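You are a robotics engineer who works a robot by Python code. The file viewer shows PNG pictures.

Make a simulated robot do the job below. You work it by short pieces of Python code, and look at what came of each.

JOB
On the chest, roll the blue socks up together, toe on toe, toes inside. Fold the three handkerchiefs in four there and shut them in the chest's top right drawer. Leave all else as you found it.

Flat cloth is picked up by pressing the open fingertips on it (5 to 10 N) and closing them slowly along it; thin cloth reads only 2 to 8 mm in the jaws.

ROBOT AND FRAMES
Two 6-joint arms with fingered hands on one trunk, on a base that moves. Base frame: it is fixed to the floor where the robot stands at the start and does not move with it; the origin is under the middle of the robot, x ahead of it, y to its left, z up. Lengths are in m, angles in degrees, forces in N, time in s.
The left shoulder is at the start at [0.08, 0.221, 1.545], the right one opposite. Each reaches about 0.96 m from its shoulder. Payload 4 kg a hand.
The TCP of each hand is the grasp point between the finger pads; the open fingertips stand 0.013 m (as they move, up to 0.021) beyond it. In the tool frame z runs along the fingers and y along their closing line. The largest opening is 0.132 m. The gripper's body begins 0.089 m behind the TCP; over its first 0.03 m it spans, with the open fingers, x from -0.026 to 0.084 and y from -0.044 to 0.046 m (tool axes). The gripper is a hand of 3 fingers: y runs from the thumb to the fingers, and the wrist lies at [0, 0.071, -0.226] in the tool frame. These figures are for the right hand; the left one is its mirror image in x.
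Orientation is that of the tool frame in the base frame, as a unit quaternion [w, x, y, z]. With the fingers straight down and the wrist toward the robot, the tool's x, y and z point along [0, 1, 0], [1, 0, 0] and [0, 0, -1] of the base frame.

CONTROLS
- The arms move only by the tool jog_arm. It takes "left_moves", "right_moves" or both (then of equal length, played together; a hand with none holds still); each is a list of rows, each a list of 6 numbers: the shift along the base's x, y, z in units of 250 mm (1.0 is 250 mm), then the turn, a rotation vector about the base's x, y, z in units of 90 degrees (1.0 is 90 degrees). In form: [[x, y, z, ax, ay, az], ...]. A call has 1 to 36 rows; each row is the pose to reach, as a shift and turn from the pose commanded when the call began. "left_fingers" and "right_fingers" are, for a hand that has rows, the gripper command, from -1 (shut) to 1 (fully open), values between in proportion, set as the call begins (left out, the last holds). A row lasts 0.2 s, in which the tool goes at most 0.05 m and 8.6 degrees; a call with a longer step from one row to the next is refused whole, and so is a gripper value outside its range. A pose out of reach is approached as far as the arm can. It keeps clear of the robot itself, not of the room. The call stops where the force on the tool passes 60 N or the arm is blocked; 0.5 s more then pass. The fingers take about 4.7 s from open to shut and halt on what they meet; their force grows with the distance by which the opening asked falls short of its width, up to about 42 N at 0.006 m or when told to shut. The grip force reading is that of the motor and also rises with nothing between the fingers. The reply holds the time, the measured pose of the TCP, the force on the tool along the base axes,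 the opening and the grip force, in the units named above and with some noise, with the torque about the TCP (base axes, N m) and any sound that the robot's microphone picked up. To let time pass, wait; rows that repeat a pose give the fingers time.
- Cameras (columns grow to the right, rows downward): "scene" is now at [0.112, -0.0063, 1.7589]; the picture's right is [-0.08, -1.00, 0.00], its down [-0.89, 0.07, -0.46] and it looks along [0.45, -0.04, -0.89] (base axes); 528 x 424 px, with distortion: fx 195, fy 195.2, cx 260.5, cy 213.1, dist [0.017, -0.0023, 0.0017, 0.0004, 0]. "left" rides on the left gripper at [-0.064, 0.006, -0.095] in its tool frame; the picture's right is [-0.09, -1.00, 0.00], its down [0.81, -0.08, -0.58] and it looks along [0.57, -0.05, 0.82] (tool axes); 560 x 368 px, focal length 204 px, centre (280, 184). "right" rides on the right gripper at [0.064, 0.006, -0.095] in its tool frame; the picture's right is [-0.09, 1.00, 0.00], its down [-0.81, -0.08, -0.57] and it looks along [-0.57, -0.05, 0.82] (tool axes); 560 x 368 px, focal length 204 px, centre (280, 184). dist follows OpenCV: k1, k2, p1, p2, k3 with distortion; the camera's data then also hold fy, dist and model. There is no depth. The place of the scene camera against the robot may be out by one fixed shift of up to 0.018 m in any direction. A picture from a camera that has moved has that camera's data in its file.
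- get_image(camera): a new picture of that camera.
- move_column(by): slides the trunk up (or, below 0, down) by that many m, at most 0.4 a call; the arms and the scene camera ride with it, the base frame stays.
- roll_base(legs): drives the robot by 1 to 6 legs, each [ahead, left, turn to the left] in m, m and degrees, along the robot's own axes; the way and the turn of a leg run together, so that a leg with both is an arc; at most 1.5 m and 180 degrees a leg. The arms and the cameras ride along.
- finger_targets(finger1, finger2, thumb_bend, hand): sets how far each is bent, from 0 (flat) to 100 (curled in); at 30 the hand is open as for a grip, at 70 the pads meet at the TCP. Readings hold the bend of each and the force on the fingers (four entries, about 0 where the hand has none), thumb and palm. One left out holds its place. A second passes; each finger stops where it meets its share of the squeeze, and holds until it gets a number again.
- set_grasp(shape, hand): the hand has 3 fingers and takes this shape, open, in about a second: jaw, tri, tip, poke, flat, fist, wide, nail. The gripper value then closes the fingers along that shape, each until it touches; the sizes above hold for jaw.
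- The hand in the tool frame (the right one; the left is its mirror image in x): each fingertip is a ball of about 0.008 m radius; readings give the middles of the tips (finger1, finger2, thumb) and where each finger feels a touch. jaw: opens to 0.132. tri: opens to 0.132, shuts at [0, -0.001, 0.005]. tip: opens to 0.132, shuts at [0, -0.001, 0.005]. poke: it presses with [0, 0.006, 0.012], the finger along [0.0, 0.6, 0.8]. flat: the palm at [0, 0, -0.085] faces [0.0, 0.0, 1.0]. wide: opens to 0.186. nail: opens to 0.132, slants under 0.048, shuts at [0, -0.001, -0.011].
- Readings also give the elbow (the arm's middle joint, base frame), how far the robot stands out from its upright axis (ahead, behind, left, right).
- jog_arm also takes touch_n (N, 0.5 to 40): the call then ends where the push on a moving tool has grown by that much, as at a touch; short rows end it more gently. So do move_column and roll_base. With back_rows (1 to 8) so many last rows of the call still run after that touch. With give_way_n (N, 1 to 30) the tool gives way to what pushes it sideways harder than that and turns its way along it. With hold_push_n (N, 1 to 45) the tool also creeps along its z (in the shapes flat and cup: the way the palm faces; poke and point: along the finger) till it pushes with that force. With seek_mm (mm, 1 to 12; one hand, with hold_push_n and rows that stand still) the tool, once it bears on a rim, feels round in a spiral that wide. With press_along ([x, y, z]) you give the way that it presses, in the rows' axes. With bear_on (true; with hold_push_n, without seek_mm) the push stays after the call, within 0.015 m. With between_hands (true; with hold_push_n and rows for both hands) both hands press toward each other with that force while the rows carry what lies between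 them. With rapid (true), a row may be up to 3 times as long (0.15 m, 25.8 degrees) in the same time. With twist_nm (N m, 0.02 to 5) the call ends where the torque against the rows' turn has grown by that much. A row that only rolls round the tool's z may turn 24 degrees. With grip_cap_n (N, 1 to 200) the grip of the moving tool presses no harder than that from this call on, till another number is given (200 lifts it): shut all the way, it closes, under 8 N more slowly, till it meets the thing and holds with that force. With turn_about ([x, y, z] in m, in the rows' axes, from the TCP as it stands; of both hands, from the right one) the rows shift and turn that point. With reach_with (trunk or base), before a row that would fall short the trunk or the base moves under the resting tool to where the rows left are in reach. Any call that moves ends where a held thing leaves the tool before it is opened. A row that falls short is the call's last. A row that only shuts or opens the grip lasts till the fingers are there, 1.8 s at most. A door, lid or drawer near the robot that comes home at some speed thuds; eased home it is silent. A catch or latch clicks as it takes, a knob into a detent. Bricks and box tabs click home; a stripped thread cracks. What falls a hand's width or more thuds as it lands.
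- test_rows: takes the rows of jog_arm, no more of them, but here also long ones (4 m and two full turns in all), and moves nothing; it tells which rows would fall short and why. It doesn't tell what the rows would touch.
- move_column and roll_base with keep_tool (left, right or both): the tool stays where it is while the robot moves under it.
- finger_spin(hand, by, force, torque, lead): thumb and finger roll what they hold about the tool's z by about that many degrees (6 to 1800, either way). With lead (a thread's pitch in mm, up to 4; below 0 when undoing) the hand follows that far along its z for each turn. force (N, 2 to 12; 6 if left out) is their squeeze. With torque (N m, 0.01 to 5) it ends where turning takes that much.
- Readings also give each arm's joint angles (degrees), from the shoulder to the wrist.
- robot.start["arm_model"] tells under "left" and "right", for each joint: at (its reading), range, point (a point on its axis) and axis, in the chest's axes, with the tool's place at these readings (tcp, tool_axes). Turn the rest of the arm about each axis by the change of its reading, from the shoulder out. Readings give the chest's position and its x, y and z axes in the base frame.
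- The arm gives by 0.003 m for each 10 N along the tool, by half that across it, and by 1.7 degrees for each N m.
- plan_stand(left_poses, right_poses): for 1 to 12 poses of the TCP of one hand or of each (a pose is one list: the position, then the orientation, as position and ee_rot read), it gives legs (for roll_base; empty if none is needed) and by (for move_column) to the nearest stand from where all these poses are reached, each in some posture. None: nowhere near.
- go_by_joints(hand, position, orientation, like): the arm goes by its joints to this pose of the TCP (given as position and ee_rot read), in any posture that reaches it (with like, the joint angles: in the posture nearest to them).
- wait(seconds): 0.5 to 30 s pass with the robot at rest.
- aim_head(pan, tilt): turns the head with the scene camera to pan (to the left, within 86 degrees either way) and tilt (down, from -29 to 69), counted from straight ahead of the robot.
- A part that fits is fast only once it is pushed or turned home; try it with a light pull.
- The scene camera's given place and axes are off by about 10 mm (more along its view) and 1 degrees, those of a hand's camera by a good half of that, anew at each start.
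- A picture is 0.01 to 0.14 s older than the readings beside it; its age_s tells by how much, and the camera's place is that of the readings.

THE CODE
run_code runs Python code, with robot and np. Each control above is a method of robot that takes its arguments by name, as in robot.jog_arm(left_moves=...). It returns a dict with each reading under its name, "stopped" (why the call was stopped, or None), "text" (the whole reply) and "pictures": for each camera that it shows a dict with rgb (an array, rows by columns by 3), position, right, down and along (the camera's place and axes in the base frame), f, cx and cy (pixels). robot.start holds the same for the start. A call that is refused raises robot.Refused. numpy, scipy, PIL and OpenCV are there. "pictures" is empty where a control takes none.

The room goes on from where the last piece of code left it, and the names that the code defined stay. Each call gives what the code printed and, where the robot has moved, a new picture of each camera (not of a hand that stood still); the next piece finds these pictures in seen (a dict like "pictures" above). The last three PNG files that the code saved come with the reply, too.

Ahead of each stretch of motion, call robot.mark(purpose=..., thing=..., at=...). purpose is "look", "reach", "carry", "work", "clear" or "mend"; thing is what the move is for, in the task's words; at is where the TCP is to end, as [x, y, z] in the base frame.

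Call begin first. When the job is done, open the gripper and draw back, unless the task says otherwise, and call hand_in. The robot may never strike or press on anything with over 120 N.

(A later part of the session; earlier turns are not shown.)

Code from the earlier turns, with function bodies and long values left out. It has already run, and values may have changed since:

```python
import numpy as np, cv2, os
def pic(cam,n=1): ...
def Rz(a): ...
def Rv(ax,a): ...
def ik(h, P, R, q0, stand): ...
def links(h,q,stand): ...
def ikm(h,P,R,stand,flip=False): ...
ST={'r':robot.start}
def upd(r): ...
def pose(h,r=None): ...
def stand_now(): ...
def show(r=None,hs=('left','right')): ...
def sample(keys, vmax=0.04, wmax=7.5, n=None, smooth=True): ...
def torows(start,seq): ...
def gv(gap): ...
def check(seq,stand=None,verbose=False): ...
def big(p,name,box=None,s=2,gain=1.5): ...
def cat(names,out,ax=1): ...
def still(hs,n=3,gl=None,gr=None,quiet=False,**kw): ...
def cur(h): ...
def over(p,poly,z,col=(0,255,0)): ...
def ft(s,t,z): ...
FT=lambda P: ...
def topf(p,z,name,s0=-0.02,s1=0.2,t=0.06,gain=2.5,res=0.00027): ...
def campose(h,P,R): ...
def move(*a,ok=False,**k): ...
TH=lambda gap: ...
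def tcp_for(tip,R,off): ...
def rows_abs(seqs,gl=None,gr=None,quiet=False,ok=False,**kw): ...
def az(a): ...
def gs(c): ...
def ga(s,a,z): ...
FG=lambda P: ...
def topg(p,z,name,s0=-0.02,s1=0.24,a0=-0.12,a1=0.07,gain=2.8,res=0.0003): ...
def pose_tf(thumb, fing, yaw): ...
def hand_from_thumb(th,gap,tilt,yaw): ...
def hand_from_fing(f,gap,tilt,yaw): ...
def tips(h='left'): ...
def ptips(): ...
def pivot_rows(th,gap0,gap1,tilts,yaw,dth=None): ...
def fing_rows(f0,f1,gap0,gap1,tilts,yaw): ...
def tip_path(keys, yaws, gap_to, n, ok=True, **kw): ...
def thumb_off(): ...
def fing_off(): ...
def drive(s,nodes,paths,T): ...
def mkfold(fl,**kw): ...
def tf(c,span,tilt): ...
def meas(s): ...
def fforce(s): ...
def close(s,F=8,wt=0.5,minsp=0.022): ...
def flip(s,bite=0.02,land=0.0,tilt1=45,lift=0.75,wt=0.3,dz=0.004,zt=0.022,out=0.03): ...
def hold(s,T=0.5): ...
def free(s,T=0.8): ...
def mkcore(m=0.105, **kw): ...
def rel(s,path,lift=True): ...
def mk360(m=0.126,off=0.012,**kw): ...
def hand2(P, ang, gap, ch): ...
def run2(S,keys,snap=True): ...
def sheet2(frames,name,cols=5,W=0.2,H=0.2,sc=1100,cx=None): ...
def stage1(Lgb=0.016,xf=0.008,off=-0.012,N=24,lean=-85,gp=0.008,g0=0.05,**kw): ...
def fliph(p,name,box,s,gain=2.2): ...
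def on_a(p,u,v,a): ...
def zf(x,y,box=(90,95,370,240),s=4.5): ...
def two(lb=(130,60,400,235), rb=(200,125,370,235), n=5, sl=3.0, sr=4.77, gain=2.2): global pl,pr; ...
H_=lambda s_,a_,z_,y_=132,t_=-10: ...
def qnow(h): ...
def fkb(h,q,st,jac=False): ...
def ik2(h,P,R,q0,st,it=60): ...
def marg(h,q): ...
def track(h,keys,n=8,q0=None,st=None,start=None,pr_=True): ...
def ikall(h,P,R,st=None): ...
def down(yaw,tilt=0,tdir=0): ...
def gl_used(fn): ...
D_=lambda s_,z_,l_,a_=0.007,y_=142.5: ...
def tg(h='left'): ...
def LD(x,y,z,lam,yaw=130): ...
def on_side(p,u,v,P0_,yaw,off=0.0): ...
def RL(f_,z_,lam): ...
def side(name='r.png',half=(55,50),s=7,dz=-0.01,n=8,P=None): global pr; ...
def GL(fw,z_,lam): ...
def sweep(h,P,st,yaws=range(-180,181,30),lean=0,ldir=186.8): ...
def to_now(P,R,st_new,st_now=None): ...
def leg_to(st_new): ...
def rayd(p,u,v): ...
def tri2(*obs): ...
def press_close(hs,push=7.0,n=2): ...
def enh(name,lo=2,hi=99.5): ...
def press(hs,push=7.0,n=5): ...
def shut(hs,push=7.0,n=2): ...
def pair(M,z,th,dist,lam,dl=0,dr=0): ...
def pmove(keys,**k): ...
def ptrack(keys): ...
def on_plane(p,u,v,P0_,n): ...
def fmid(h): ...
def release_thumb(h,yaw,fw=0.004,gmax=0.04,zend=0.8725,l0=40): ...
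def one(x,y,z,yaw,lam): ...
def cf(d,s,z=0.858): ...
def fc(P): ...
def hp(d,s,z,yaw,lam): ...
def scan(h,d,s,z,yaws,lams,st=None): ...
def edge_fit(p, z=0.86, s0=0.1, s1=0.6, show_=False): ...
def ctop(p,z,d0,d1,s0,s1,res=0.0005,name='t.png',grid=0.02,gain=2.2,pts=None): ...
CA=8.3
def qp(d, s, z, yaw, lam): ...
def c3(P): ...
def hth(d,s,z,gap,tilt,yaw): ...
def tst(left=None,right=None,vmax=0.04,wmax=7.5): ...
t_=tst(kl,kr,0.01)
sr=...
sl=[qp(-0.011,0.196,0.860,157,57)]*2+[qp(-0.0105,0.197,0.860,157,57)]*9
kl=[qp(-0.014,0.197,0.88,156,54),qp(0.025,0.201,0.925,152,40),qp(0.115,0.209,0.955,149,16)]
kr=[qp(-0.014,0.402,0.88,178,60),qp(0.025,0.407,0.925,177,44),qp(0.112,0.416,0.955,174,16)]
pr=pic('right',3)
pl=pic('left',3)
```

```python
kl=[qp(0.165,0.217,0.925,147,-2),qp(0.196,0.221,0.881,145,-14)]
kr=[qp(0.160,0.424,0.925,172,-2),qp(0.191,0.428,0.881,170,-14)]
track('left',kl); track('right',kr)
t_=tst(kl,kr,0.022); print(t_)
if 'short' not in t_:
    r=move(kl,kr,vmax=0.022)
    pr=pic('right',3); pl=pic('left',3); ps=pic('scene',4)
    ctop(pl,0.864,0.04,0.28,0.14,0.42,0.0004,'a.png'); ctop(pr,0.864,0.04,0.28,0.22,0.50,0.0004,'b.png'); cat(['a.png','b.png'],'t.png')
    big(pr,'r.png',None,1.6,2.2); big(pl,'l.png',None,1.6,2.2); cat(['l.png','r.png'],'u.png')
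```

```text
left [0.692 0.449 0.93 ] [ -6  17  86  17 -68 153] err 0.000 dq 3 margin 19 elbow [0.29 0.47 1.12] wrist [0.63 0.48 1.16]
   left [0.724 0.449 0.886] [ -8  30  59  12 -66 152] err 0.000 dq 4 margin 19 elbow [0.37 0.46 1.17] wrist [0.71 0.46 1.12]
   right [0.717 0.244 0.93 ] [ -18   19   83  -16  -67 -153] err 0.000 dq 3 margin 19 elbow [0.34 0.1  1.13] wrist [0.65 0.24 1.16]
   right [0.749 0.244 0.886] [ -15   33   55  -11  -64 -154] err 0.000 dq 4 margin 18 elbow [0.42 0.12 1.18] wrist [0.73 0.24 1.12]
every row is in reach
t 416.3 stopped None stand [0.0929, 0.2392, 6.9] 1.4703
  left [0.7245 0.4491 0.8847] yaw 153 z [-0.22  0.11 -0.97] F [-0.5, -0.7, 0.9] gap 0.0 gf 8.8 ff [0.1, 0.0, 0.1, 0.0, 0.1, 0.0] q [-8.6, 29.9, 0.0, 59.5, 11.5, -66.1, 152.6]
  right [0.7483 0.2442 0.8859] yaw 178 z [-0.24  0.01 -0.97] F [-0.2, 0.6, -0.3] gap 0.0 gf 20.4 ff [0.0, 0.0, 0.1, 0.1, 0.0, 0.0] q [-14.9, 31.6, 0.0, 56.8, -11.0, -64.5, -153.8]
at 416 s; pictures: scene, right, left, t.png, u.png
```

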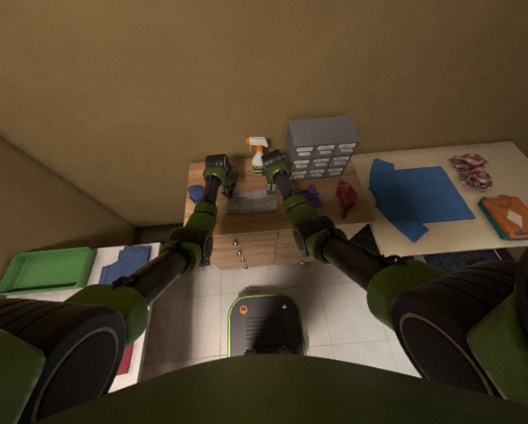

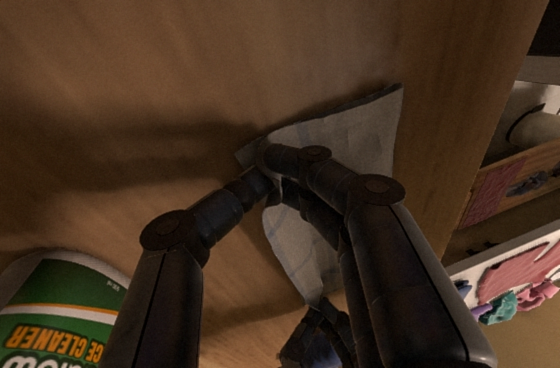

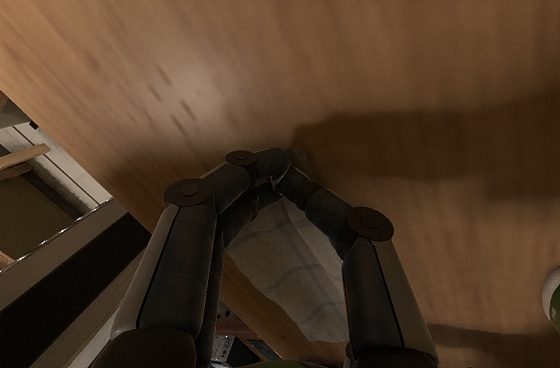

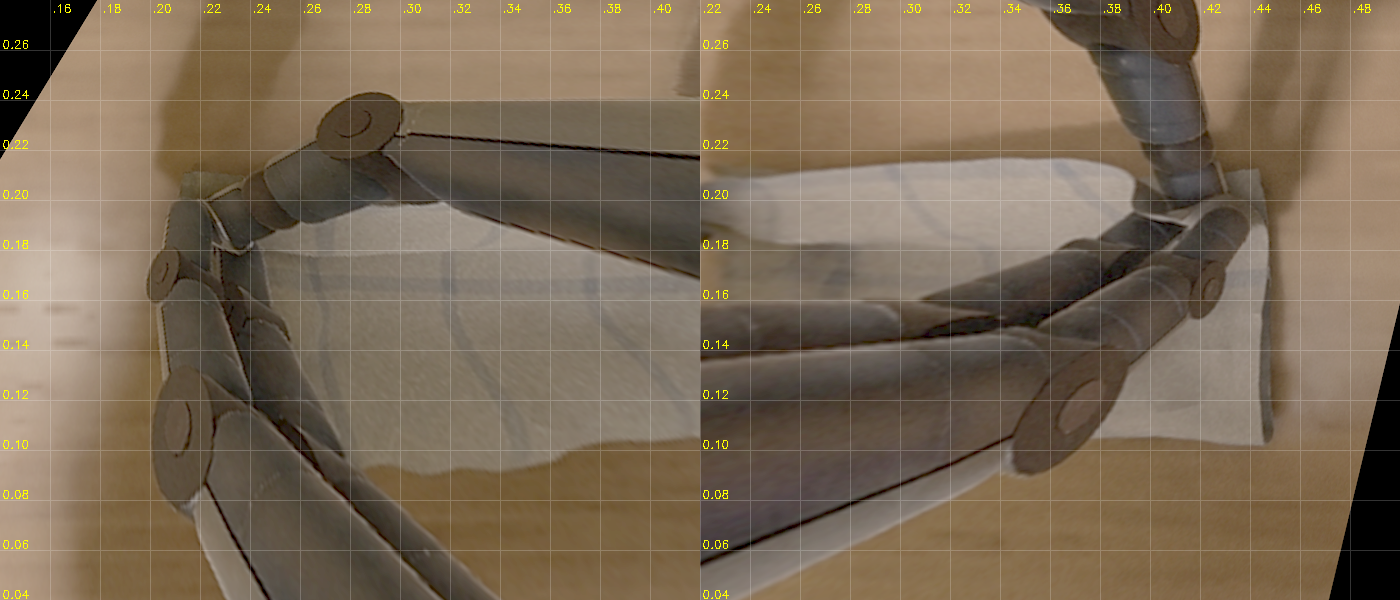

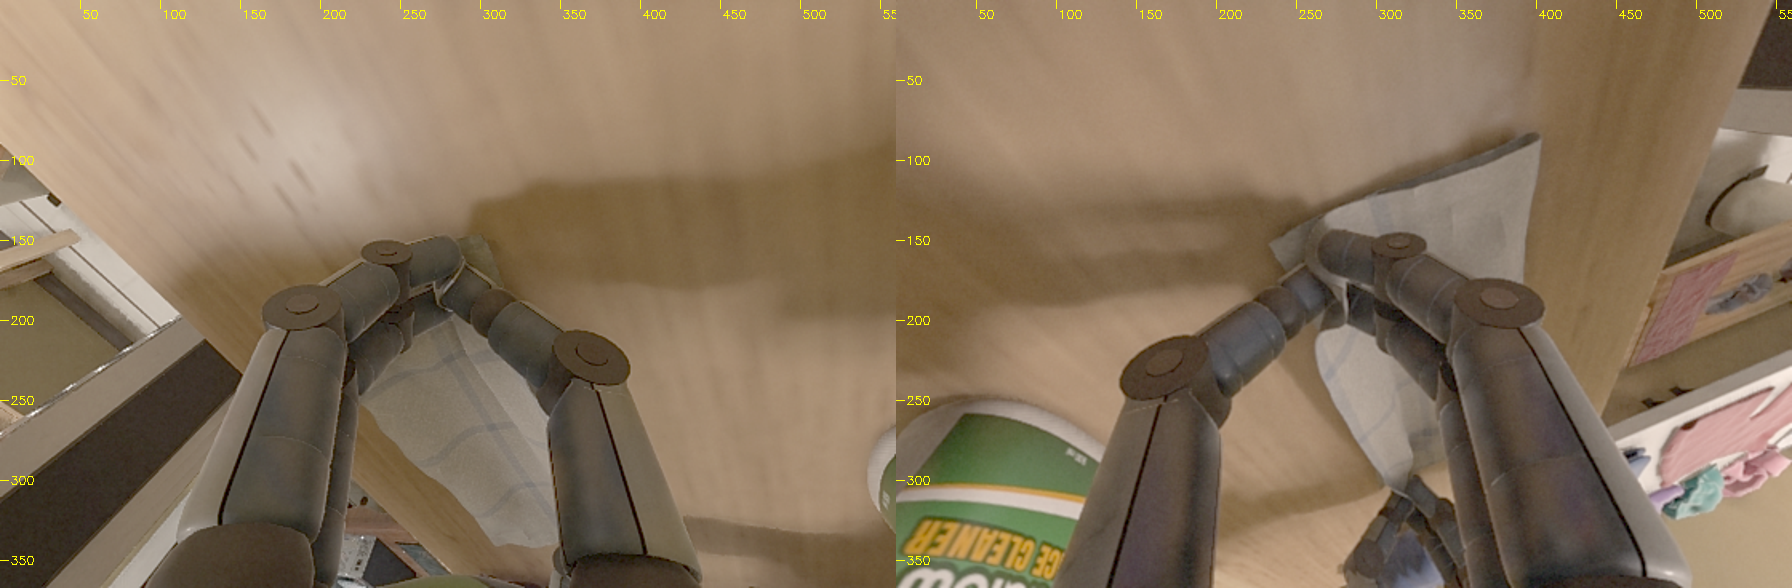

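```python
kl=[qp(0.184,0.221,0.884,145,-14),qp(0.182,0.221,0.880,145,-14)]
kr=[qp(0.179,0.428,0.884,170,-14),qp(0.177,0.428,0.880,170,-14)]
r=move(kl,kr,vmax=0.008,quiet=True)
pr=pic('right',3); pl=pic('left',3)
ctop(pl,0.864,0.04,0.28,0.14,0.42,0.0004,'a.png'); ctop(pr,0.864,0.04,0.28,0.22,0.50,0.0004,'b.png'); cat(['a.png','b.png'],'t.png')
print([c3(t) for t in tips('left')],[c3(t) for t in tips('right')])
```

```text
[array([0.1867, 0.2086, 0.8808]), array([0.1725, 0.2287, 0.8785]), array([0.1856, 0.2228, 0.8783])] [array([0.1745, 0.4393, 0.8826]), array([0.1767, 0.4155, 0.8794]), array([0.1853, 0.4298, 0.879 ])]
at 418 s; pictures: scene, right, left, t.png
```

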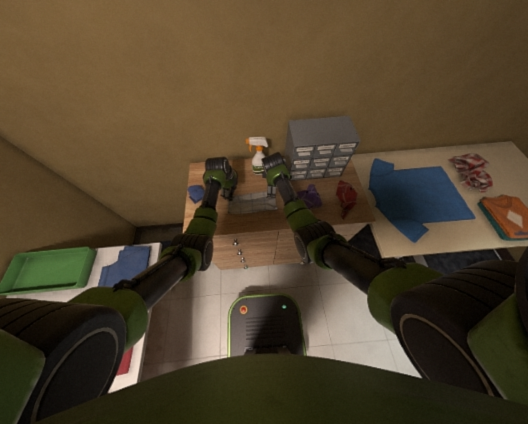

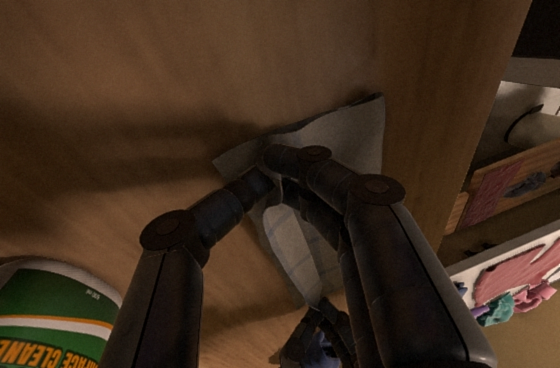

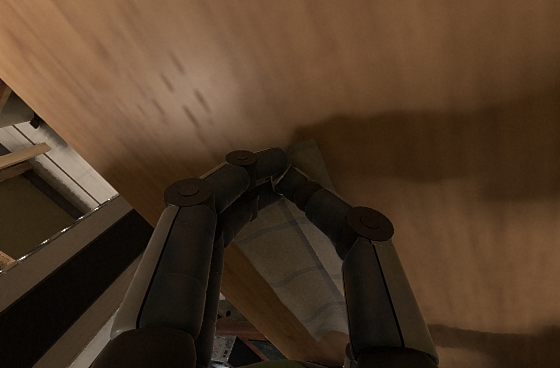

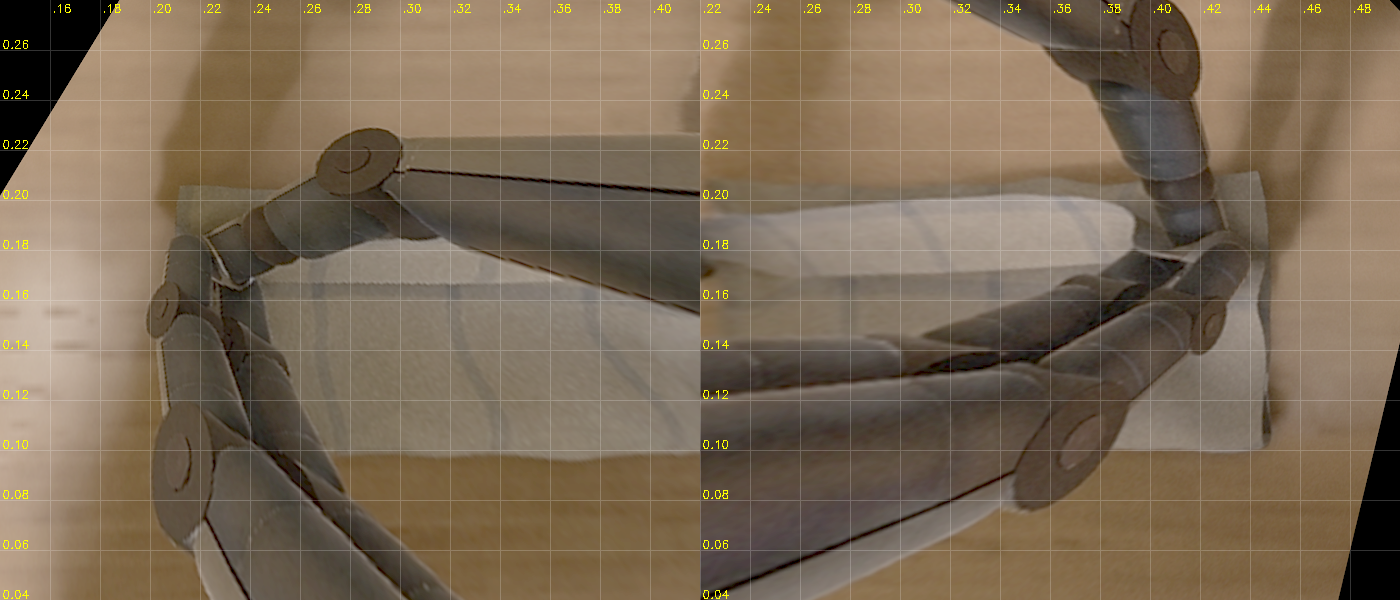

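```python
robot.mark(purpose='mend',thing='white handkerchief',at=list(cf(0.17,0.32,0.882)))
kl=[qp(0.158,0.220,0.925,146,-10),qp(0.108,0.219,0.968,147,0),qp(0.146,0.220,0.925,146,-12),qp(0.170,0.221,0.884,145,-22)]
kr=[qp(0.155,0.427,0.925,171,-10),qp(0.108,0.426,0.966,172,0),qp(0.144,0.427,0.925,171,-12),qp(0.168,0.428,0.884,170,-22)]
t_=tst(kl,kr,0.022); print(t_)
if 'short' not in t_:
    r=move(kl,kr,vmax=0.022)
    pr=pic('right',3); pl=pic('left',3)
    ctop(pl,0.864,0.04,0.28,0.14,0.42,0.0004,'a.png'); ctop(pr,0.864,0.04,0.28,0.22,0.50,0.0004,'b.png'); cat(['a.png','b.png'],'t.png')
```

```text
every row is in reach
t 421.4 stopped None stand [0.093, 0.2392, 6.9] 1.4703
  left [0.6982 0.445  0.8887] yaw 153 z [-0.34  0.17 -0.93] F [-0.4, -0.6, 0.7] gap 0.0 gf 8.8 ff [0.0, 0.0, 0.0, 0.0, 0.0, 0.0] q [-10.4, 30.2, 0.0, 59.6, 7.2, -73.1, 155.7]
  right [0.7266 0.2408 0.8897] yaw 178 z [-0.38  0.01 -0.92] F [-0.5, 1.3, 0.1] gap 0.0 gf 20.2 ff [0.1, 0.1, 0.0, 0.0, 0.1, 0.2] q [-14.2, 33.7, 0.0, 53.9, -7.4, -71.2, -155.9]
at 421 s; pictures: scene, right, left, t.png
```

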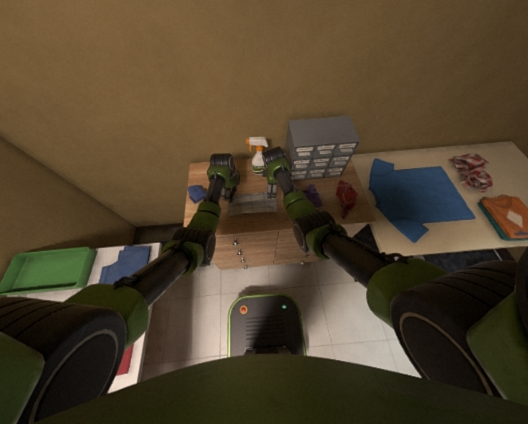

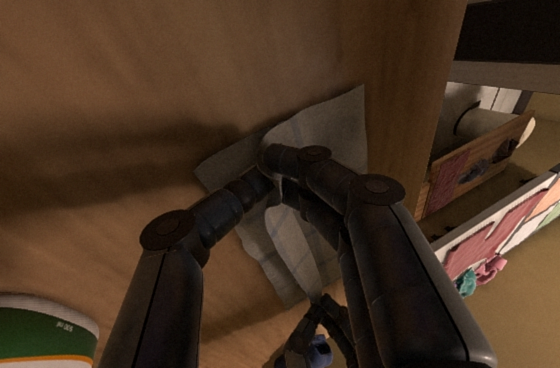

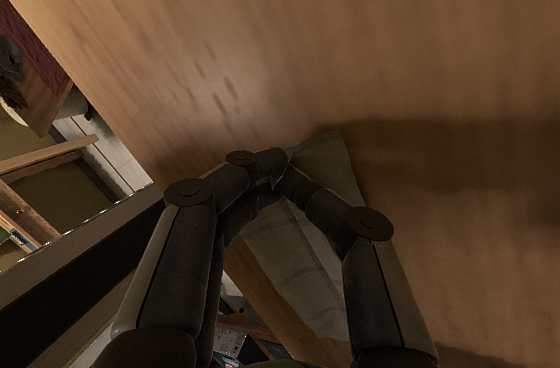

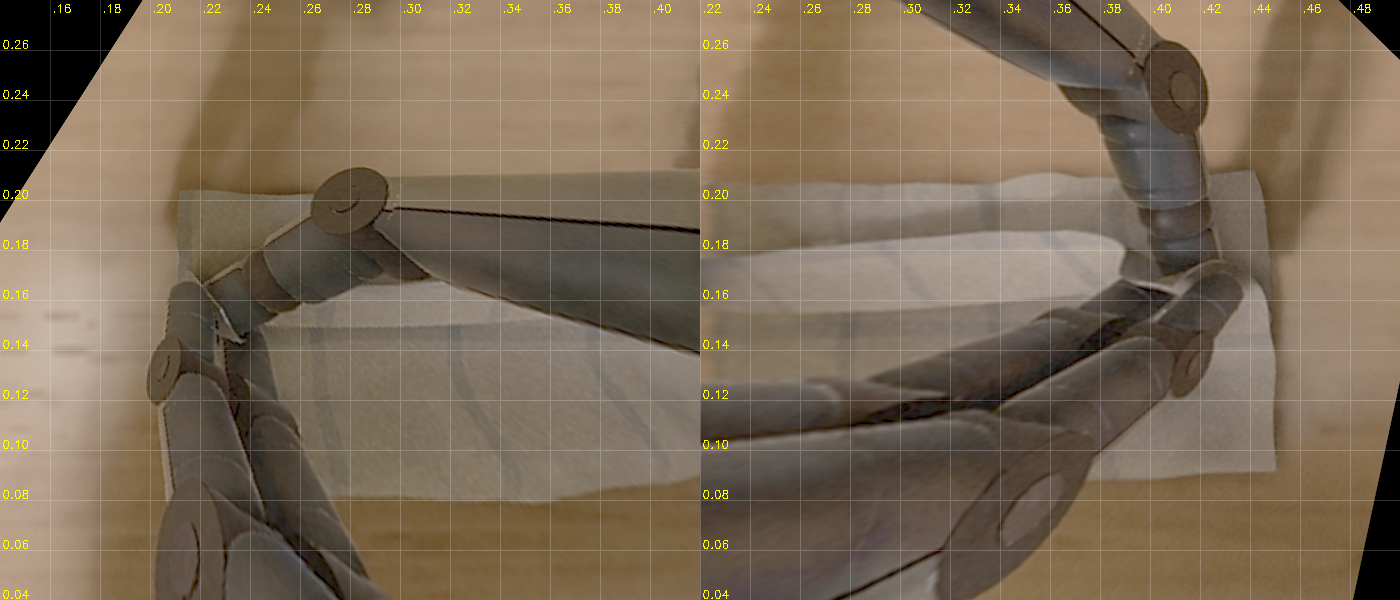

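```python
def hfi(d,s,z,gap,tilt,yaw): return hand_from_fing(cf(d,s,z),gap,tilt,yaw+CA)
robot.mark(purpose='clear',thing='white handkerchief',at=list(cf(0.22,0.32,0.92)))
seqs={}
for h,yw in (('left',146),('right',171)):
    f0=c3(fmid(h)); print(f0); sq=[]
    ds=[0.0,0.002,0.007,0.015,0.024,0.033,0.042,0.048,0.05,0.05]
    zs=[f0[2],f0[2]-0.002,0.881,0.878,0.876,0.875,0.875,0.879,0.895,0.915]
    tl=[16,9,2,-4,-8,-10,-10,-10,-10,-10]
    for k in range(10): sq.append(hfi(f0[0]+ds[k],f0[1],zs[k],min(0.025,0.0056*(k+1)),tl[k],yw))
    seqs[h]=sq
r=rows_abs(seqs,gl=0.025,gr=0.025)
pr=pic('right',3); pl=pic('left',3); ps=pic('scene',5)
ctop(pl,0.864,0.04,0.28,0.14,0.42,0.0004,'a.png'); ctop(pr,0.864,0.04,0.28,0.22,0.50,0.0004,'b.png'); cat(['a.png','b.png'],'t.png')
big(pr,'r.png',None,1.6,2.2); big(pl,'l.png',None,1.6,2.2); cat(['l.png','r.png'],'u.png'); big(ps,'s.png',(205,170,305,240),9,2.0)
```

```text
[0.1658 0.2187 0.8859]
[0.1665 0.4274 0.8864]
t 424.0 stopped None stand [0.093, 0.2392, 6.9] 1.4703
  left [0.7592 0.4473 0.923 ] yaw 154 z [ 0.16 -0.08 -0.98] F [-0.4, -0.2, -0.4] gap 0.0255 gf 0.0 ff [0.1, 0.0, 0.1, 0.0, 0.1, 0.1] q [-4.2, 20.3, 0.0, 76.5, 27.0, -53.6, 143.8]
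  right [0.7911 0.2485 0.9239] yaw 179 z [ 0.17  0.   -0.98] F [-0.1, -0.6, -0.2] gap 0.0249 gf 0.0 ff [0.1, 0.1, 0.0, 0.0, 0.1, 0.1] q [-17.5, 22.7, 0.0, 73.0, -24.7, -51.1, -146.9]
at 424 s; pictures: scene, right, left, t.png, u.png, s.png
```

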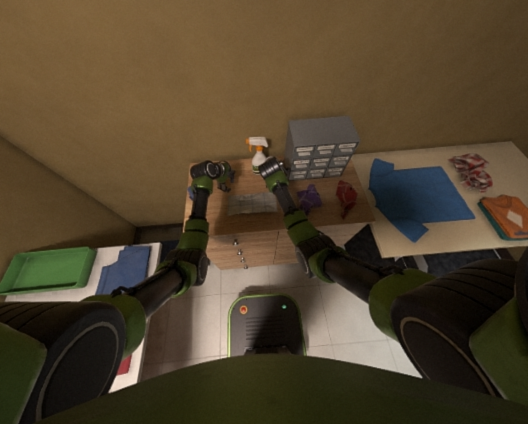

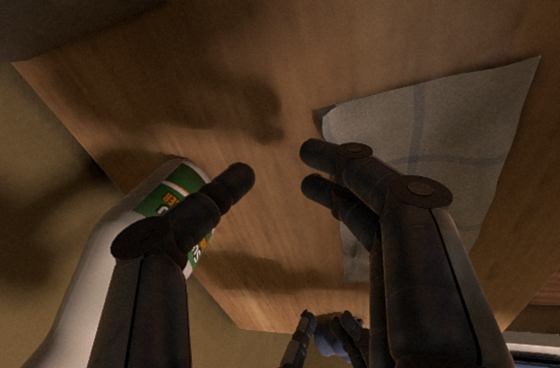

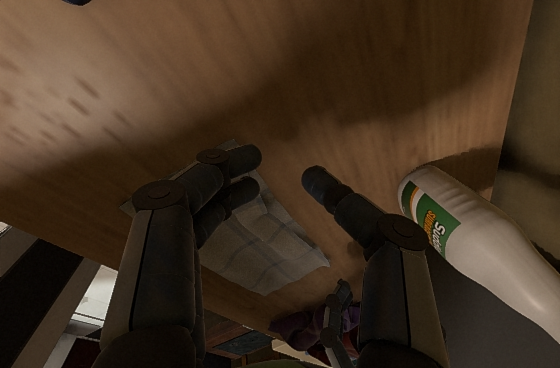

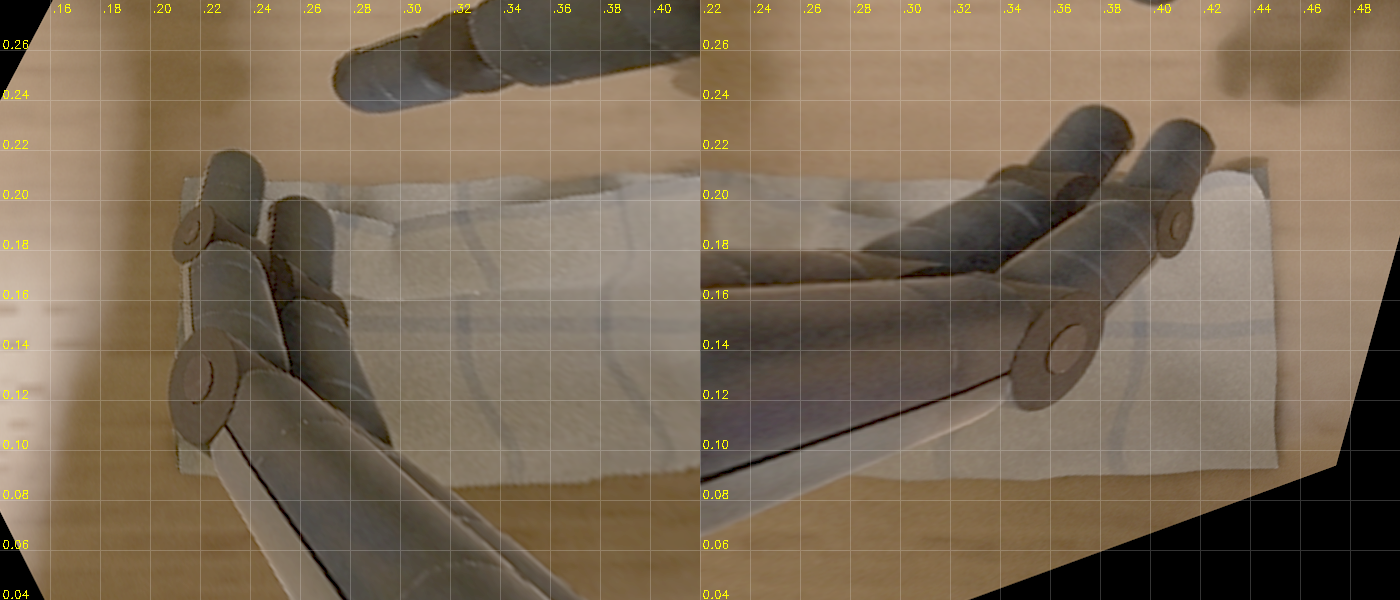

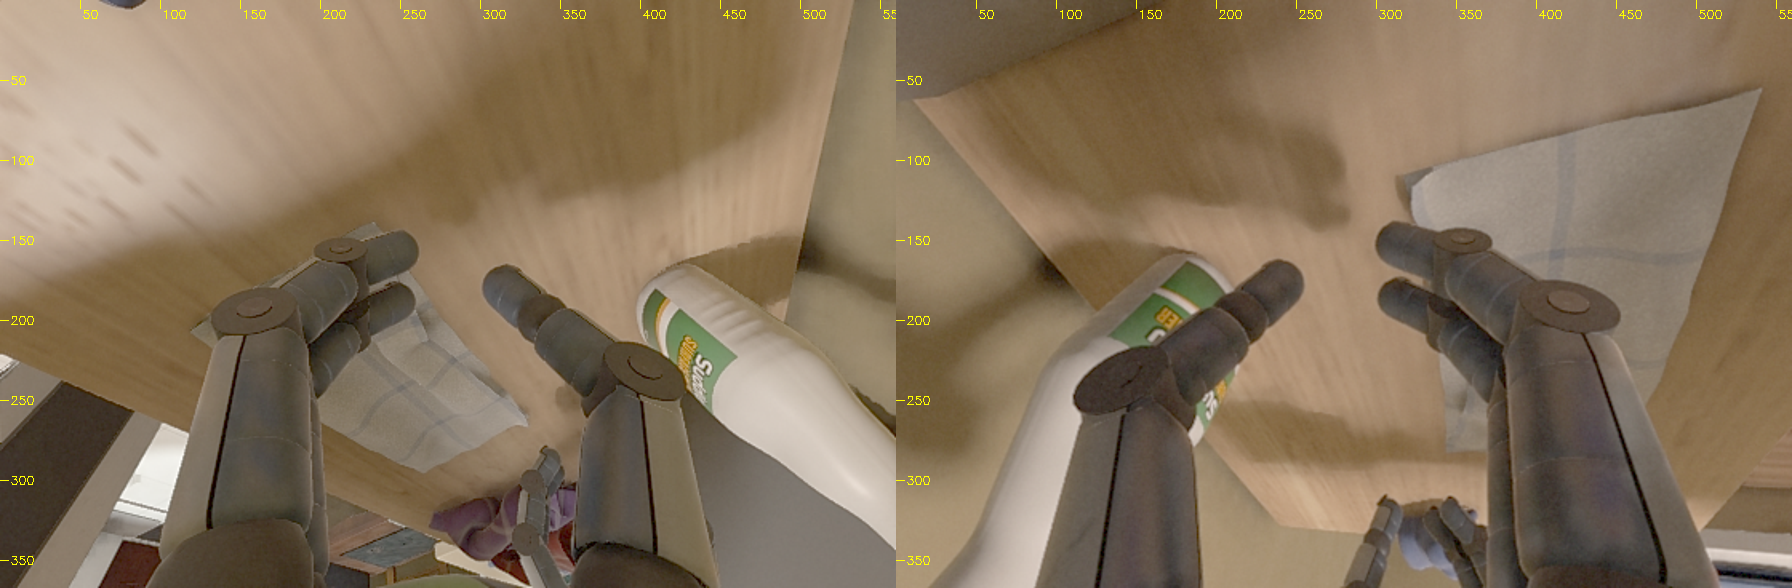

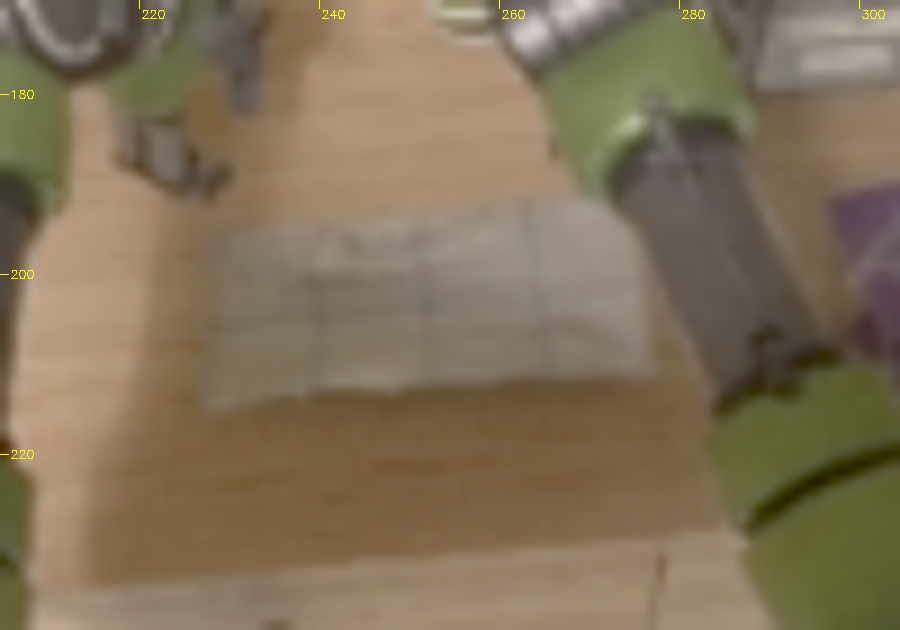

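```python
def rotpath(c0,y0,c1,y1,z,n=6,ease=1.0):
    return [hp(c0[0]+(c1[0]-c0[0])*u**ease,c0[1]+(c1[1]-c0[1])*u,z,y0+(y1-y0)*u,0) for u in np.linspace(0,1,n+1)[1:]]
g0=0.09; half=g0/2+0.008
c0=(0.150,0.211+0.04+half)
kr=[hp(0.19,0.38,0.935,135,0),hp(c0[0],c0[1]+0.005,0.905,95,0),hp(c0[0],c0[1],0.877,90,0)]
rp=rotpath(c0,90,(0.013+half,0.36),180,0.875)
kl=[hp(0.17,0.13,0.97,135,10),hp(0.10,0.06,0.99,120,15),hp(0.09,0.05,0.99,118,15)]
track('right',kr+rp+[qp(-0.03,0.36,0.885,180,25),qp(-0.012,0.36,0.858,180,75)]); track('left',kl)
print(tst(kl,kr))
```

```text
right [0.74  0.291 0.935] [ -25   30   65  -37  -81 -110] err 0.000 dq 6 margin 31 elbow [0.39 0.15 1.17] wrist [0.68 0.33 1.16]
   right [0.69  0.356 0.905] [ -33   42   39  -36 -100  -64] err 0.000 dq 6 margin 15 elbow [0.42 0.21 1.22] wrist [0.67 0.42 1.13]
   right [0.689 0.361 0.877] [-33  53  12 -33 -89 -51] err 0.001 dq 8 margin 10 elbow [0.45 0.24 1.28] wrist [0.68 0.43 1.1 ]
   right [0.677 0.35  0.875] [-34  67 -19 -41 -68 -50] err 0.000 dq 10 margin -21 elbow [0.48 0.27 1.36] wrist [0.65 0.41 1.1 ]
   right [0.664 0.338 0.875] [-34  72 -34 -52 -54 -50] err 0.000 dq 2 margin -36 elbow [0.48 0.27 1.39] wrist [0.62 0.39 1.1 ]
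   right [0.652 0.327 0.875] [-34  75 -44 -66 -43 -47] err 0.000 dq 2 margin -46 elbow [0.49 0.28 1.41] wrist [0.6  0.37 1.1 ]
   right [0.639 0.316 0.875] [-33  78 -53 -86 -35 -40] err 0.000 dq 3 margin -55 elbow [0.49 0.27 1.43] wrist [0.57 0.34 1.1 ]
   right [0.627 0.305 0.875] [ -32   79  -60 -111  -29  -28] err 0.000 dq 3 margin -62 elbow [0.5  0.27 1.44] wrist [0.56 0.31 1.1 ]
   right [0.614 0.293 0.875] [ -30   80  -65 -140  -28  -14] err 0.000 dq 4 margin -67 elbow [0.51 0.26 1.44] wrist [0.54 0.28 1.1 ]
   right [0.517 0.279 0.89 ] [ -48   73  -82 -136  -72    8] err 0.000 dq 6 margin -84 elbow [0.41 0.34 1.39] wrist [0.36 0.26 1.06]
   right [0.532 0.281 0.859] [ -59   37  -34 -123 -113   -3] err 0.000 dq 10 margin -82 elbow [0.31 0.27 1.19] wrist [0.3  0.25 0.85]
   left [0.684 0.536 0.97 ] [  9  14  93  39 -75 128] err 0.000 dq 3 margin 30 elbow [0.27 0.51 1.12] wrist [0.6  0.6  1.18]
   left [0.605 0.595 0.99 ] [ 24  10 100  55 -96 111] err 0.000 dq 3 margin 19 elbow [0.24 0.52 1.11] wrist [0.53 0.69 1.19]
   left [0.593 0.604 0.99 ] [ 26  10 100  56 -98 109] err 0.000 dq 0 margin 17 elbow [0.24 0.53 1.11] wrist [0.52 0.71 1.19]
every row is in reach
at 424 s; pictures: scene
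```

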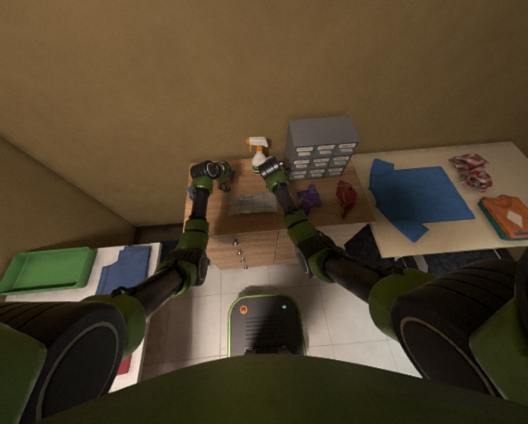

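```python
c0=(0.150,0.322); c1=(0.088,0.322)
for y0 in (60,66):
    kl=[hp(0.19,0.26,0.935,115,0),hp(c0[0],c0[1]-0.005,0.905,y0+5,0),hp(c0[0],c0[1],0.877,y0,0)]
    rp=rotpath(c0,y0,c1,y0+90,0.875,4)
    track('left',kl+rp); print(tst(kl+rp))
kr=[hp(0.16,0.49,0.97,176,8),hp(0.06,0.53,0.98,178,20),hp(0.02,0.53,0.97,178,30)]
track('right',kr+[qp(-0.04,0.40,0.89,180,55),qp(-0.012,0.325,0.858,180,78)])
print(tst(None,kr+[qp(-0.04,0.40,0.89,180,55),qp(-0.012,0.325,0.858,180,78)]))
```

```text
left [0.723 0.41  0.935] [ -7  24  74  33 -77 122] err 0.000 dq 3 margin 31 elbow [0.34 0.47 1.15] wrist [0.68 0.47 1.16]
   left [0.691 0.348 0.905] [-12  30  60  40 -97  82] err 0.000 dq 5 margin 18 elbow [0.37 0.45 1.17] wrist [0.71 0.42 1.13]
   left [0.692 0.343 0.877] [-13  33  51  38 -95  74] err 0.000 dq 1 margin 18 elbow [0.38 0.45 1.18] wrist [0.72 0.41 1.1 ]
   left [0.677 0.341 0.875] [-13  24  65  40 -85  95] err 0.000 dq 3 margin 21 elbow [0.34 0.45 1.14] wrist [0.68 0.41 1.1 ]
   left [0.661 0.339 0.875] [-15  17  76  35 -73 117] err 0.000 dq 3 margin 32 elbow [0.29 0.45 1.12] wrist [0.63 0.4  1.1 ]
   left [0.646 0.336 0.875] [-18  11  84  24 -62 142] err 0.000 dq 3 margin 30 elbow [0.26 0.45 1.11] wrist [0.6  0.39 1.1 ]
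   left [0.631 0.334 0.875] [-22   7  89   5 -56 172] err 0.000 dq 4 margin 0 elbow [0.23 0.45 1.1 ] wrist [0.56 0.36 1.1 ]
every row is in reach
   left [0.723 0.41  0.935] [ -7  24  74  33 -77 122] err 0.000 dq 3 margin 31 elbow [0.34 0.47 1.15] wrist [0.68 0.47 1.16]
   left [0.691 0.348 0.905] [-12  29  63  40 -94  87] err 0.000 dq 5 margin 21 elbow [0.36 0.45 1.16] wrist [0.7  0.42 1.13]
   left [0.692 0.343 0.877] [-13  31  54  39 -92  79] err 0.000 dq 1 margin 21 elbow [0.38 0.45 1.17] wrist [0.71 0.41 1.1 ]
   left [0.677 0.341 0.875] [-13  23  67  39 -81 100] err 0.000 dq 3 margin 24 elbow [0.33 0.45 1.14] wrist [0.67 0.41 1.1 ]
   left [0.661 0.339 0.875] [-15  16  77  33 -69 122] err 0.000 dq 3 margin 35 elbow [0.29 0.45 1.12] wrist [0.63 0.4  1.1 ]
   left [0.646 0.336 0.875] [-19  10  84  20 -60 149] err 0.000 dq 4 margin 23 elbow [0.25 0.45 1.11] wrist [0.59 0.38 1.1 ]
   left [0.631 0.334 0.875] [-23   7  89   0 -56 180] err 0.000 dq 4 margin -8 elbow [0.23 0.45 1.1 ] wrist [0.56 0.35 1.1 ]
left hand would fall short: row 26 (row 26: joint 6 at its end (1 is at the shoulder); short by 0.004 m and 5.0 degrees; no clear posture reaches the 
   right [0.726 0.178 0.97 ] [ -11   11   98  -12  -62 -165] err 0.000 dq 4 margin 7 elbow [0.31 0.07 1.11] wrist [0.62 0.17 1.18]
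   right [0.633 0.124 0.98 ] [  -8  -12  120  -10  -49 -169] err 0.000 dq 3 margin 3 elbow [0.16 0.02 1.1 ] wrist [0.49 0.11 1.17]
   right [0.593 0.118 0.97 ] [ -10  -24  123  -20  -31 -159] err 0.000 dq 2 margin 4 elbow [ 0.09 -0.    1.11] wrist [0.42 0.1  1.13]
   right [0.511 0.238 0.893] [ -57  -24   95 -108  -60  -64] err 0.000 dq 19 margin 26 elbow [ 0.15 -0.07  1.11] wrist [0.29 0.21 0.96]
   right [0.527 0.316 0.859] [ -63    0   47 -129  -91  -41] err 0.000 dq 9 margin 24 elbow [0.22 0.07 1.1 ] wrist [0.29 0.28 0.84]
every row is in reach
at 424 s; pictures: scene
```

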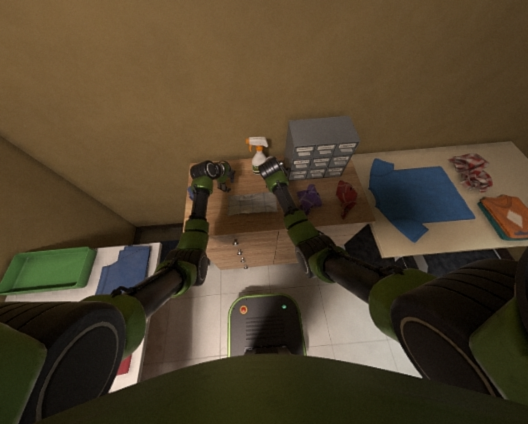

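```python
def stsh(ahead,left,turn=0,dz=0):
    x,y,h_,z=stand_now(); v=ahead*az(h_)+left*az(h_+90); return (x+v[0],y+v[1],h_+turn,z+dz)
for lf in (0,-0.08,-0.14):
    st=stsh(0,lf); print('LEFT',lf)
    scan('left',-0.012,0.20,0.86,(155,160,165,170,175),(60,75),st)
    scan('left',0.18,0.22,0.885,(155,160,165,170,175),(-22,0),st)
    scan('left',0.15,0.32,0.877,(60,70,80),(0,),st)
```

```text
LEFT 0
left d -0.012 s 0.2 z 0.86
  lam 60 155:[7 -25 85 138 -50 35]m25 | 160:[0 -26 86 153 -44 23]m10 | 165:[-8 -27 86 172 -41 6]m-8 | 170:[-16 -27 86 -167 -41 -10]m-3 | 175:[-25 -26 86 -149 -45 -26]m14
  lam 75 155:[8 -19 68 149 -72 24]m14 | 160:[0 -20 68 161 -69 15]m2 | 165:[-8 -21 69 174 -67 4]m-10 | 170:[-17 -21 69 -171 -67 -6]m-7 | 175:[-25 -20 68 -158 -69 -17]m5
left d 0.18 s 0.22 z 0.885
  lam -22 155:[-9 32 53 4 -69 165]m6 | 160:[-9 32 53 3 -69 170]m1 | 165:[-9 33 53 1 -68 175]m-3 | 170:[-9 33 53 0 -68 -179]m-7 | 175:[-9 33 53 -1 -68 -174]m-2
  lam 0 155:[-7 16 77 12 -56 160]m11 | 160:[-7 16 77 8 -55 166]m5 | 165:[-8 16 77 3 -54 173]m-1 | 170:[-9 16 78 0 -54 -179]m-7 | 175:[-10 16 77 -5 -54 -172]m0
left d 0.15 s 0.32 z 0.877
  lam 0 60:[-12 32 51 38 -95 74]m19 | 70:[-12 29 55 39 -90 82]m24 | 80:[-12 27 60 40 -85 91]m29
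LEFT -0.08
left d -0.012 s 0.2 z 0.86
  lam 60 155:[34 -22 83 115 -67 53]m43 | 160:[30 -24 84 122 -61 48]m41 | 165:[24 -26 85 131 -54 41]m32 | 170:[17 -27 86 144 -48 30]m19 | 175:[9 -28 86 161 -43 16]m2
  lam 75 155:[35 -15 65 128 -85 41]m29 | 160:[31 -17 67 134 -80 36]m29 | 165:[26 -19 68 143 -75 29]m20 | 170:[18 -21 69 153 -71 21]m10 | 175:[9 -21 69 166 -68 10]m-2
left d 0.18 s 0.22 z 0.885
  lam -22 155:[-1 31 56 6 -71 156]m15 | 160:[-1 31 56 5 -70 161]m10 | 165:[-1 31 56 3 -70 166]m5 | 170:[-1 31 56 2 -70 172]m0 | 175:[-1 31 56 0 -69 177]m-5
  lam 0 155:[2 16 78 19 -58 149]m22 | 160:[1 15 78 15 -57 155]m16 | 165:[0 15 79 11 -56 162]m9 | 170:[0 15 79 6 -55 169]m2 | 175:[0 15 79 2 -55 176]m-4
left d 0.15 s 0.32 z 0.877
  lam 0 60:[-4 29 56 36 -101 68]m13 | 70:[-4 27 59 38 -97 77]m17 | 80:[-4 24 63 39 -91 85]m23
LEFT -0.14
left d -0.012 s 0.2 z 0.86
  lam 60 155:[47 -16 79 107 -78 59]m36 | 160:[45 -19 81 111 -72 56]m42 | 165:[42 -21 83 116 -66 52]m44 | 170:[38 -23 84 123 -59 47]m40 | 175:[32 -25 85 133 -53 39]m30
  lam 75 155:[48 -10 61 119 -93 47]m21 | 160:[46 -12 63 124 -88 44]m26 | 165:[43 -15 65 129 -84 40]m30 | 170:[39 -17 66 136 -79 35]m27 | 175:[33 -19 67 145 -74 28]m18
left d 0.18 s 0.22 z 0.885
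  lam -22 155:[4 31 56 8 -72 150]m21 | 160:[4 31 56 7 -71 155]m16 | 165:[4 31 55 5 -70 160]m11 | 170:[4 31 55 4 -70 165]m6 | 175:[5 31 55 2 -69 170]m1
  lam 0 155:[9 17 76 23 -61 141]m30 | 160:[8 16 77 20 -59 147]m24 | 165:[8 16 78 16 -57 154]m17 | 170:[7 15 78 12 -56 160]m11 | 175:[6 15 78 7 -55 167]m4
left d 0.15 s 0.32 z 0.877
  lam 0 60:[1 29 56 35 -105 63]m9 | 70:[1 27 60 37 -101 72]m13 | 80:[2 24 64 39 -96 81]m18
at 424 s; pictures: none, as the robot has not moved
```

```python
c0=(0.150,0.324); c1=(0.086,0.345)
kl=[hp(0.19,0.25,0.935,115,0),hp(c0[0]+0.003,c0[1]-0.01,0.915,62,0),hp(c0[0],c0[1],0.8765,53,0)]
kr=[hp(0.17,0.47,0.955,168,10),hp(0.06,0.51,0.97,168,22),hp(0.03,0.515,0.965,168,26)]
rp=rotpath(c0,53,c1,143,0.875,6)
track('left',kl+rp); track('right',kr); t_=tst(kl,kr); print(t_)
if 'short' not in t_:
    robot.mark(purpose='reach',thing='white handkerchief',at=list(kl[-1][0]))
    r=move(kl,kr,gl=0.09,gr=0.05,vmax=0.03,quiet=True)
    press(['left'],6.0,3)
    print([c3(t) for t in tips('left')], ST['r']['left_finger forces'])
```

```text
left [0.721 0.42  0.935] [ -6  24  75  34 -77 121] err 0.000 dq 3 margin 31 elbow [0.34 0.47 1.14] wrist [0.68 0.48 1.16]
   left [0.694 0.351 0.915] [ -12   31   60   39 -100   80] err 0.000 dq 6 margin 15 elbow [0.38 0.45 1.17] wrist [0.72 0.42 1.14]
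   left [0.692 0.341 0.876] [-14  35  47  37 -98  68] err 0.000 dq 2 margin 15 elbow [0.39 0.44 1.19] wrist [0.73 0.4  1.1 ]
   left [0.682 0.336 0.875] [-14  29  58  40 -92  82] err 0.000 dq 2 margin 18 elbow [0.36 0.45 1.16] wrist [0.7 0.4 1.1]
   left [0.672 0.331 0.875] [-14  23  66  40 -84  97] err 0.000 dq 2 margin 24 elbow [0.33 0.45 1.14] wrist [0.67 0.4  1.1 ]
   left [0.662 0.326 0.875] [-16  18  73  37 -76 111] err 0.000 dq 2 margin 32 elbow [0.3  0.45 1.13] wrist [0.64 0.39 1.1 ]
   left [0.652 0.321 0.875] [-18  14  79  31 -68 127] err 0.000 dq 2 margin 40 elbow [0.28 0.45 1.12] wrist [0.62 0.38 1.1 ]
   left [0.642 0.316 0.875] [-20  11  84  22 -61 145] err 0.000 dq 2 margin 27 elbow [0.26 0.45 1.11] wrist [0.59 0.36 1.1 ]
   left [0.632 0.311 0.875] [-24   9  87   9 -56 166] err 0.000 dq 3 margin 6 elbow [0.24 0.44 1.11] wrist [0.57 0.35 1.1 ]
   right [0.733 0.199 0.955] [ -16   12   93  -23  -60 -151] err 0.000 dq 3 margin 21 elbow [0.31 0.08 1.11] wrist [0.62 0.21 1.16]
   right [0.63  0.144 0.97 ] [ -17  -11  117  -31  -51 -145] err 0.000 dq 4 margin 22 elbow [0.17 0.02 1.1 ] wrist [0.48 0.15 1.15]
   right [0.601 0.135 0.965] [ -19  -18  120  -38  -46 -138] err 0.000 dq 1 margin 27 elbow [ 0.13 -0.    1.1 ] wrist [0.44 0.15 1.14]
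every row is in reach
pressed {'left': (0.8747, 7.0)}
[array([0.1911, 0.2891, 0.8704]), array([0.1722, 0.2746, 0.8697]), array([0.1159, 0.3667, 0.8706])] [0.0, 0.0, 0.0, 0.0, 0.0, 0.0]
at 429 s; pictures: scene, right, left
```

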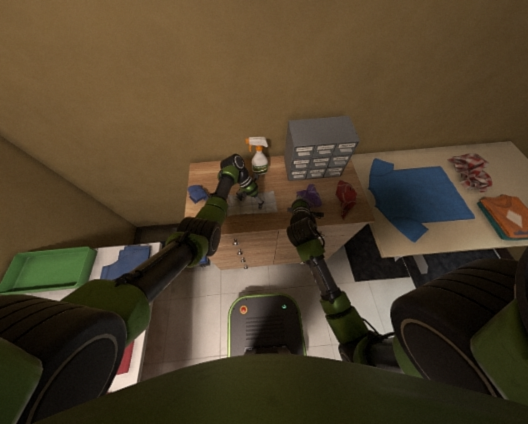

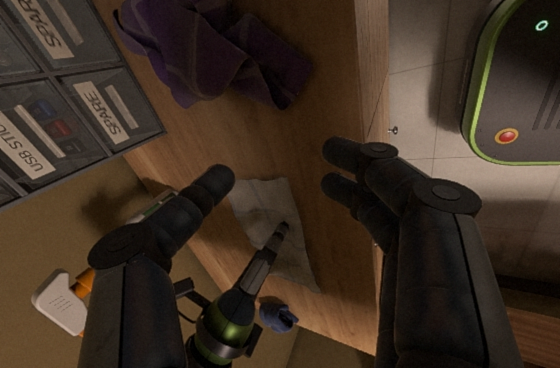

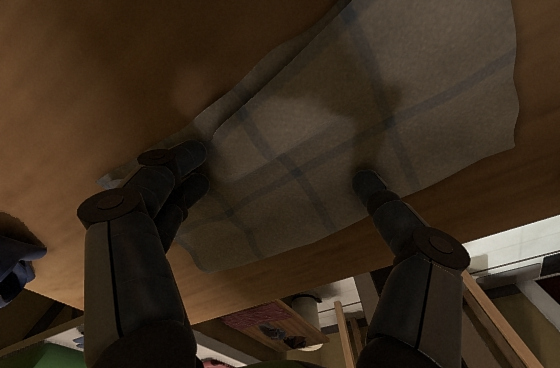

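```python
zc=cur('left')[0][2]; print(zc)
rp=rotpath(c0,53,c1,143,zc,6,1.3)
robot.mark(purpose='work',thing='white handkerchief',at=list(rp[-1][0]))
r=move(rp,None,vmax=0.02,wmax=6.5)
pr=pic('right',3); pl=pic('left',3); ps=pic('scene',5)
ctop(pl,0.864,-0.06,0.24,0.22,0.46,0.0004,'a.png'); ctop(pr,0.864,-0.06,0.24,0.22,0.46,0.0004,'b.png'); cat(['a.png','b.png'],'t.png')
fliph(pr,'r.png',(150,130,430,330),4,2.2)
```

```text
0.8738234136353022
t 433.0 stopped None stand [0.093, 0.2392, 6.9] 1.4704
  left [0.6329 0.312  0.8753] yaw 151 z [ 0.    0.01 -1.  ] F [1.6, 1.1, 7.3] gap 0.0913 gf 0.0 ff [0.0, 0.0, 0.1, 0.1, 0.1, 0.0] q [-23.5, 8.7, 0.0, 87.0, 9.0, -56.5, 165.4]
at 433 s; pictures: scene, left, t.png, r.png
```

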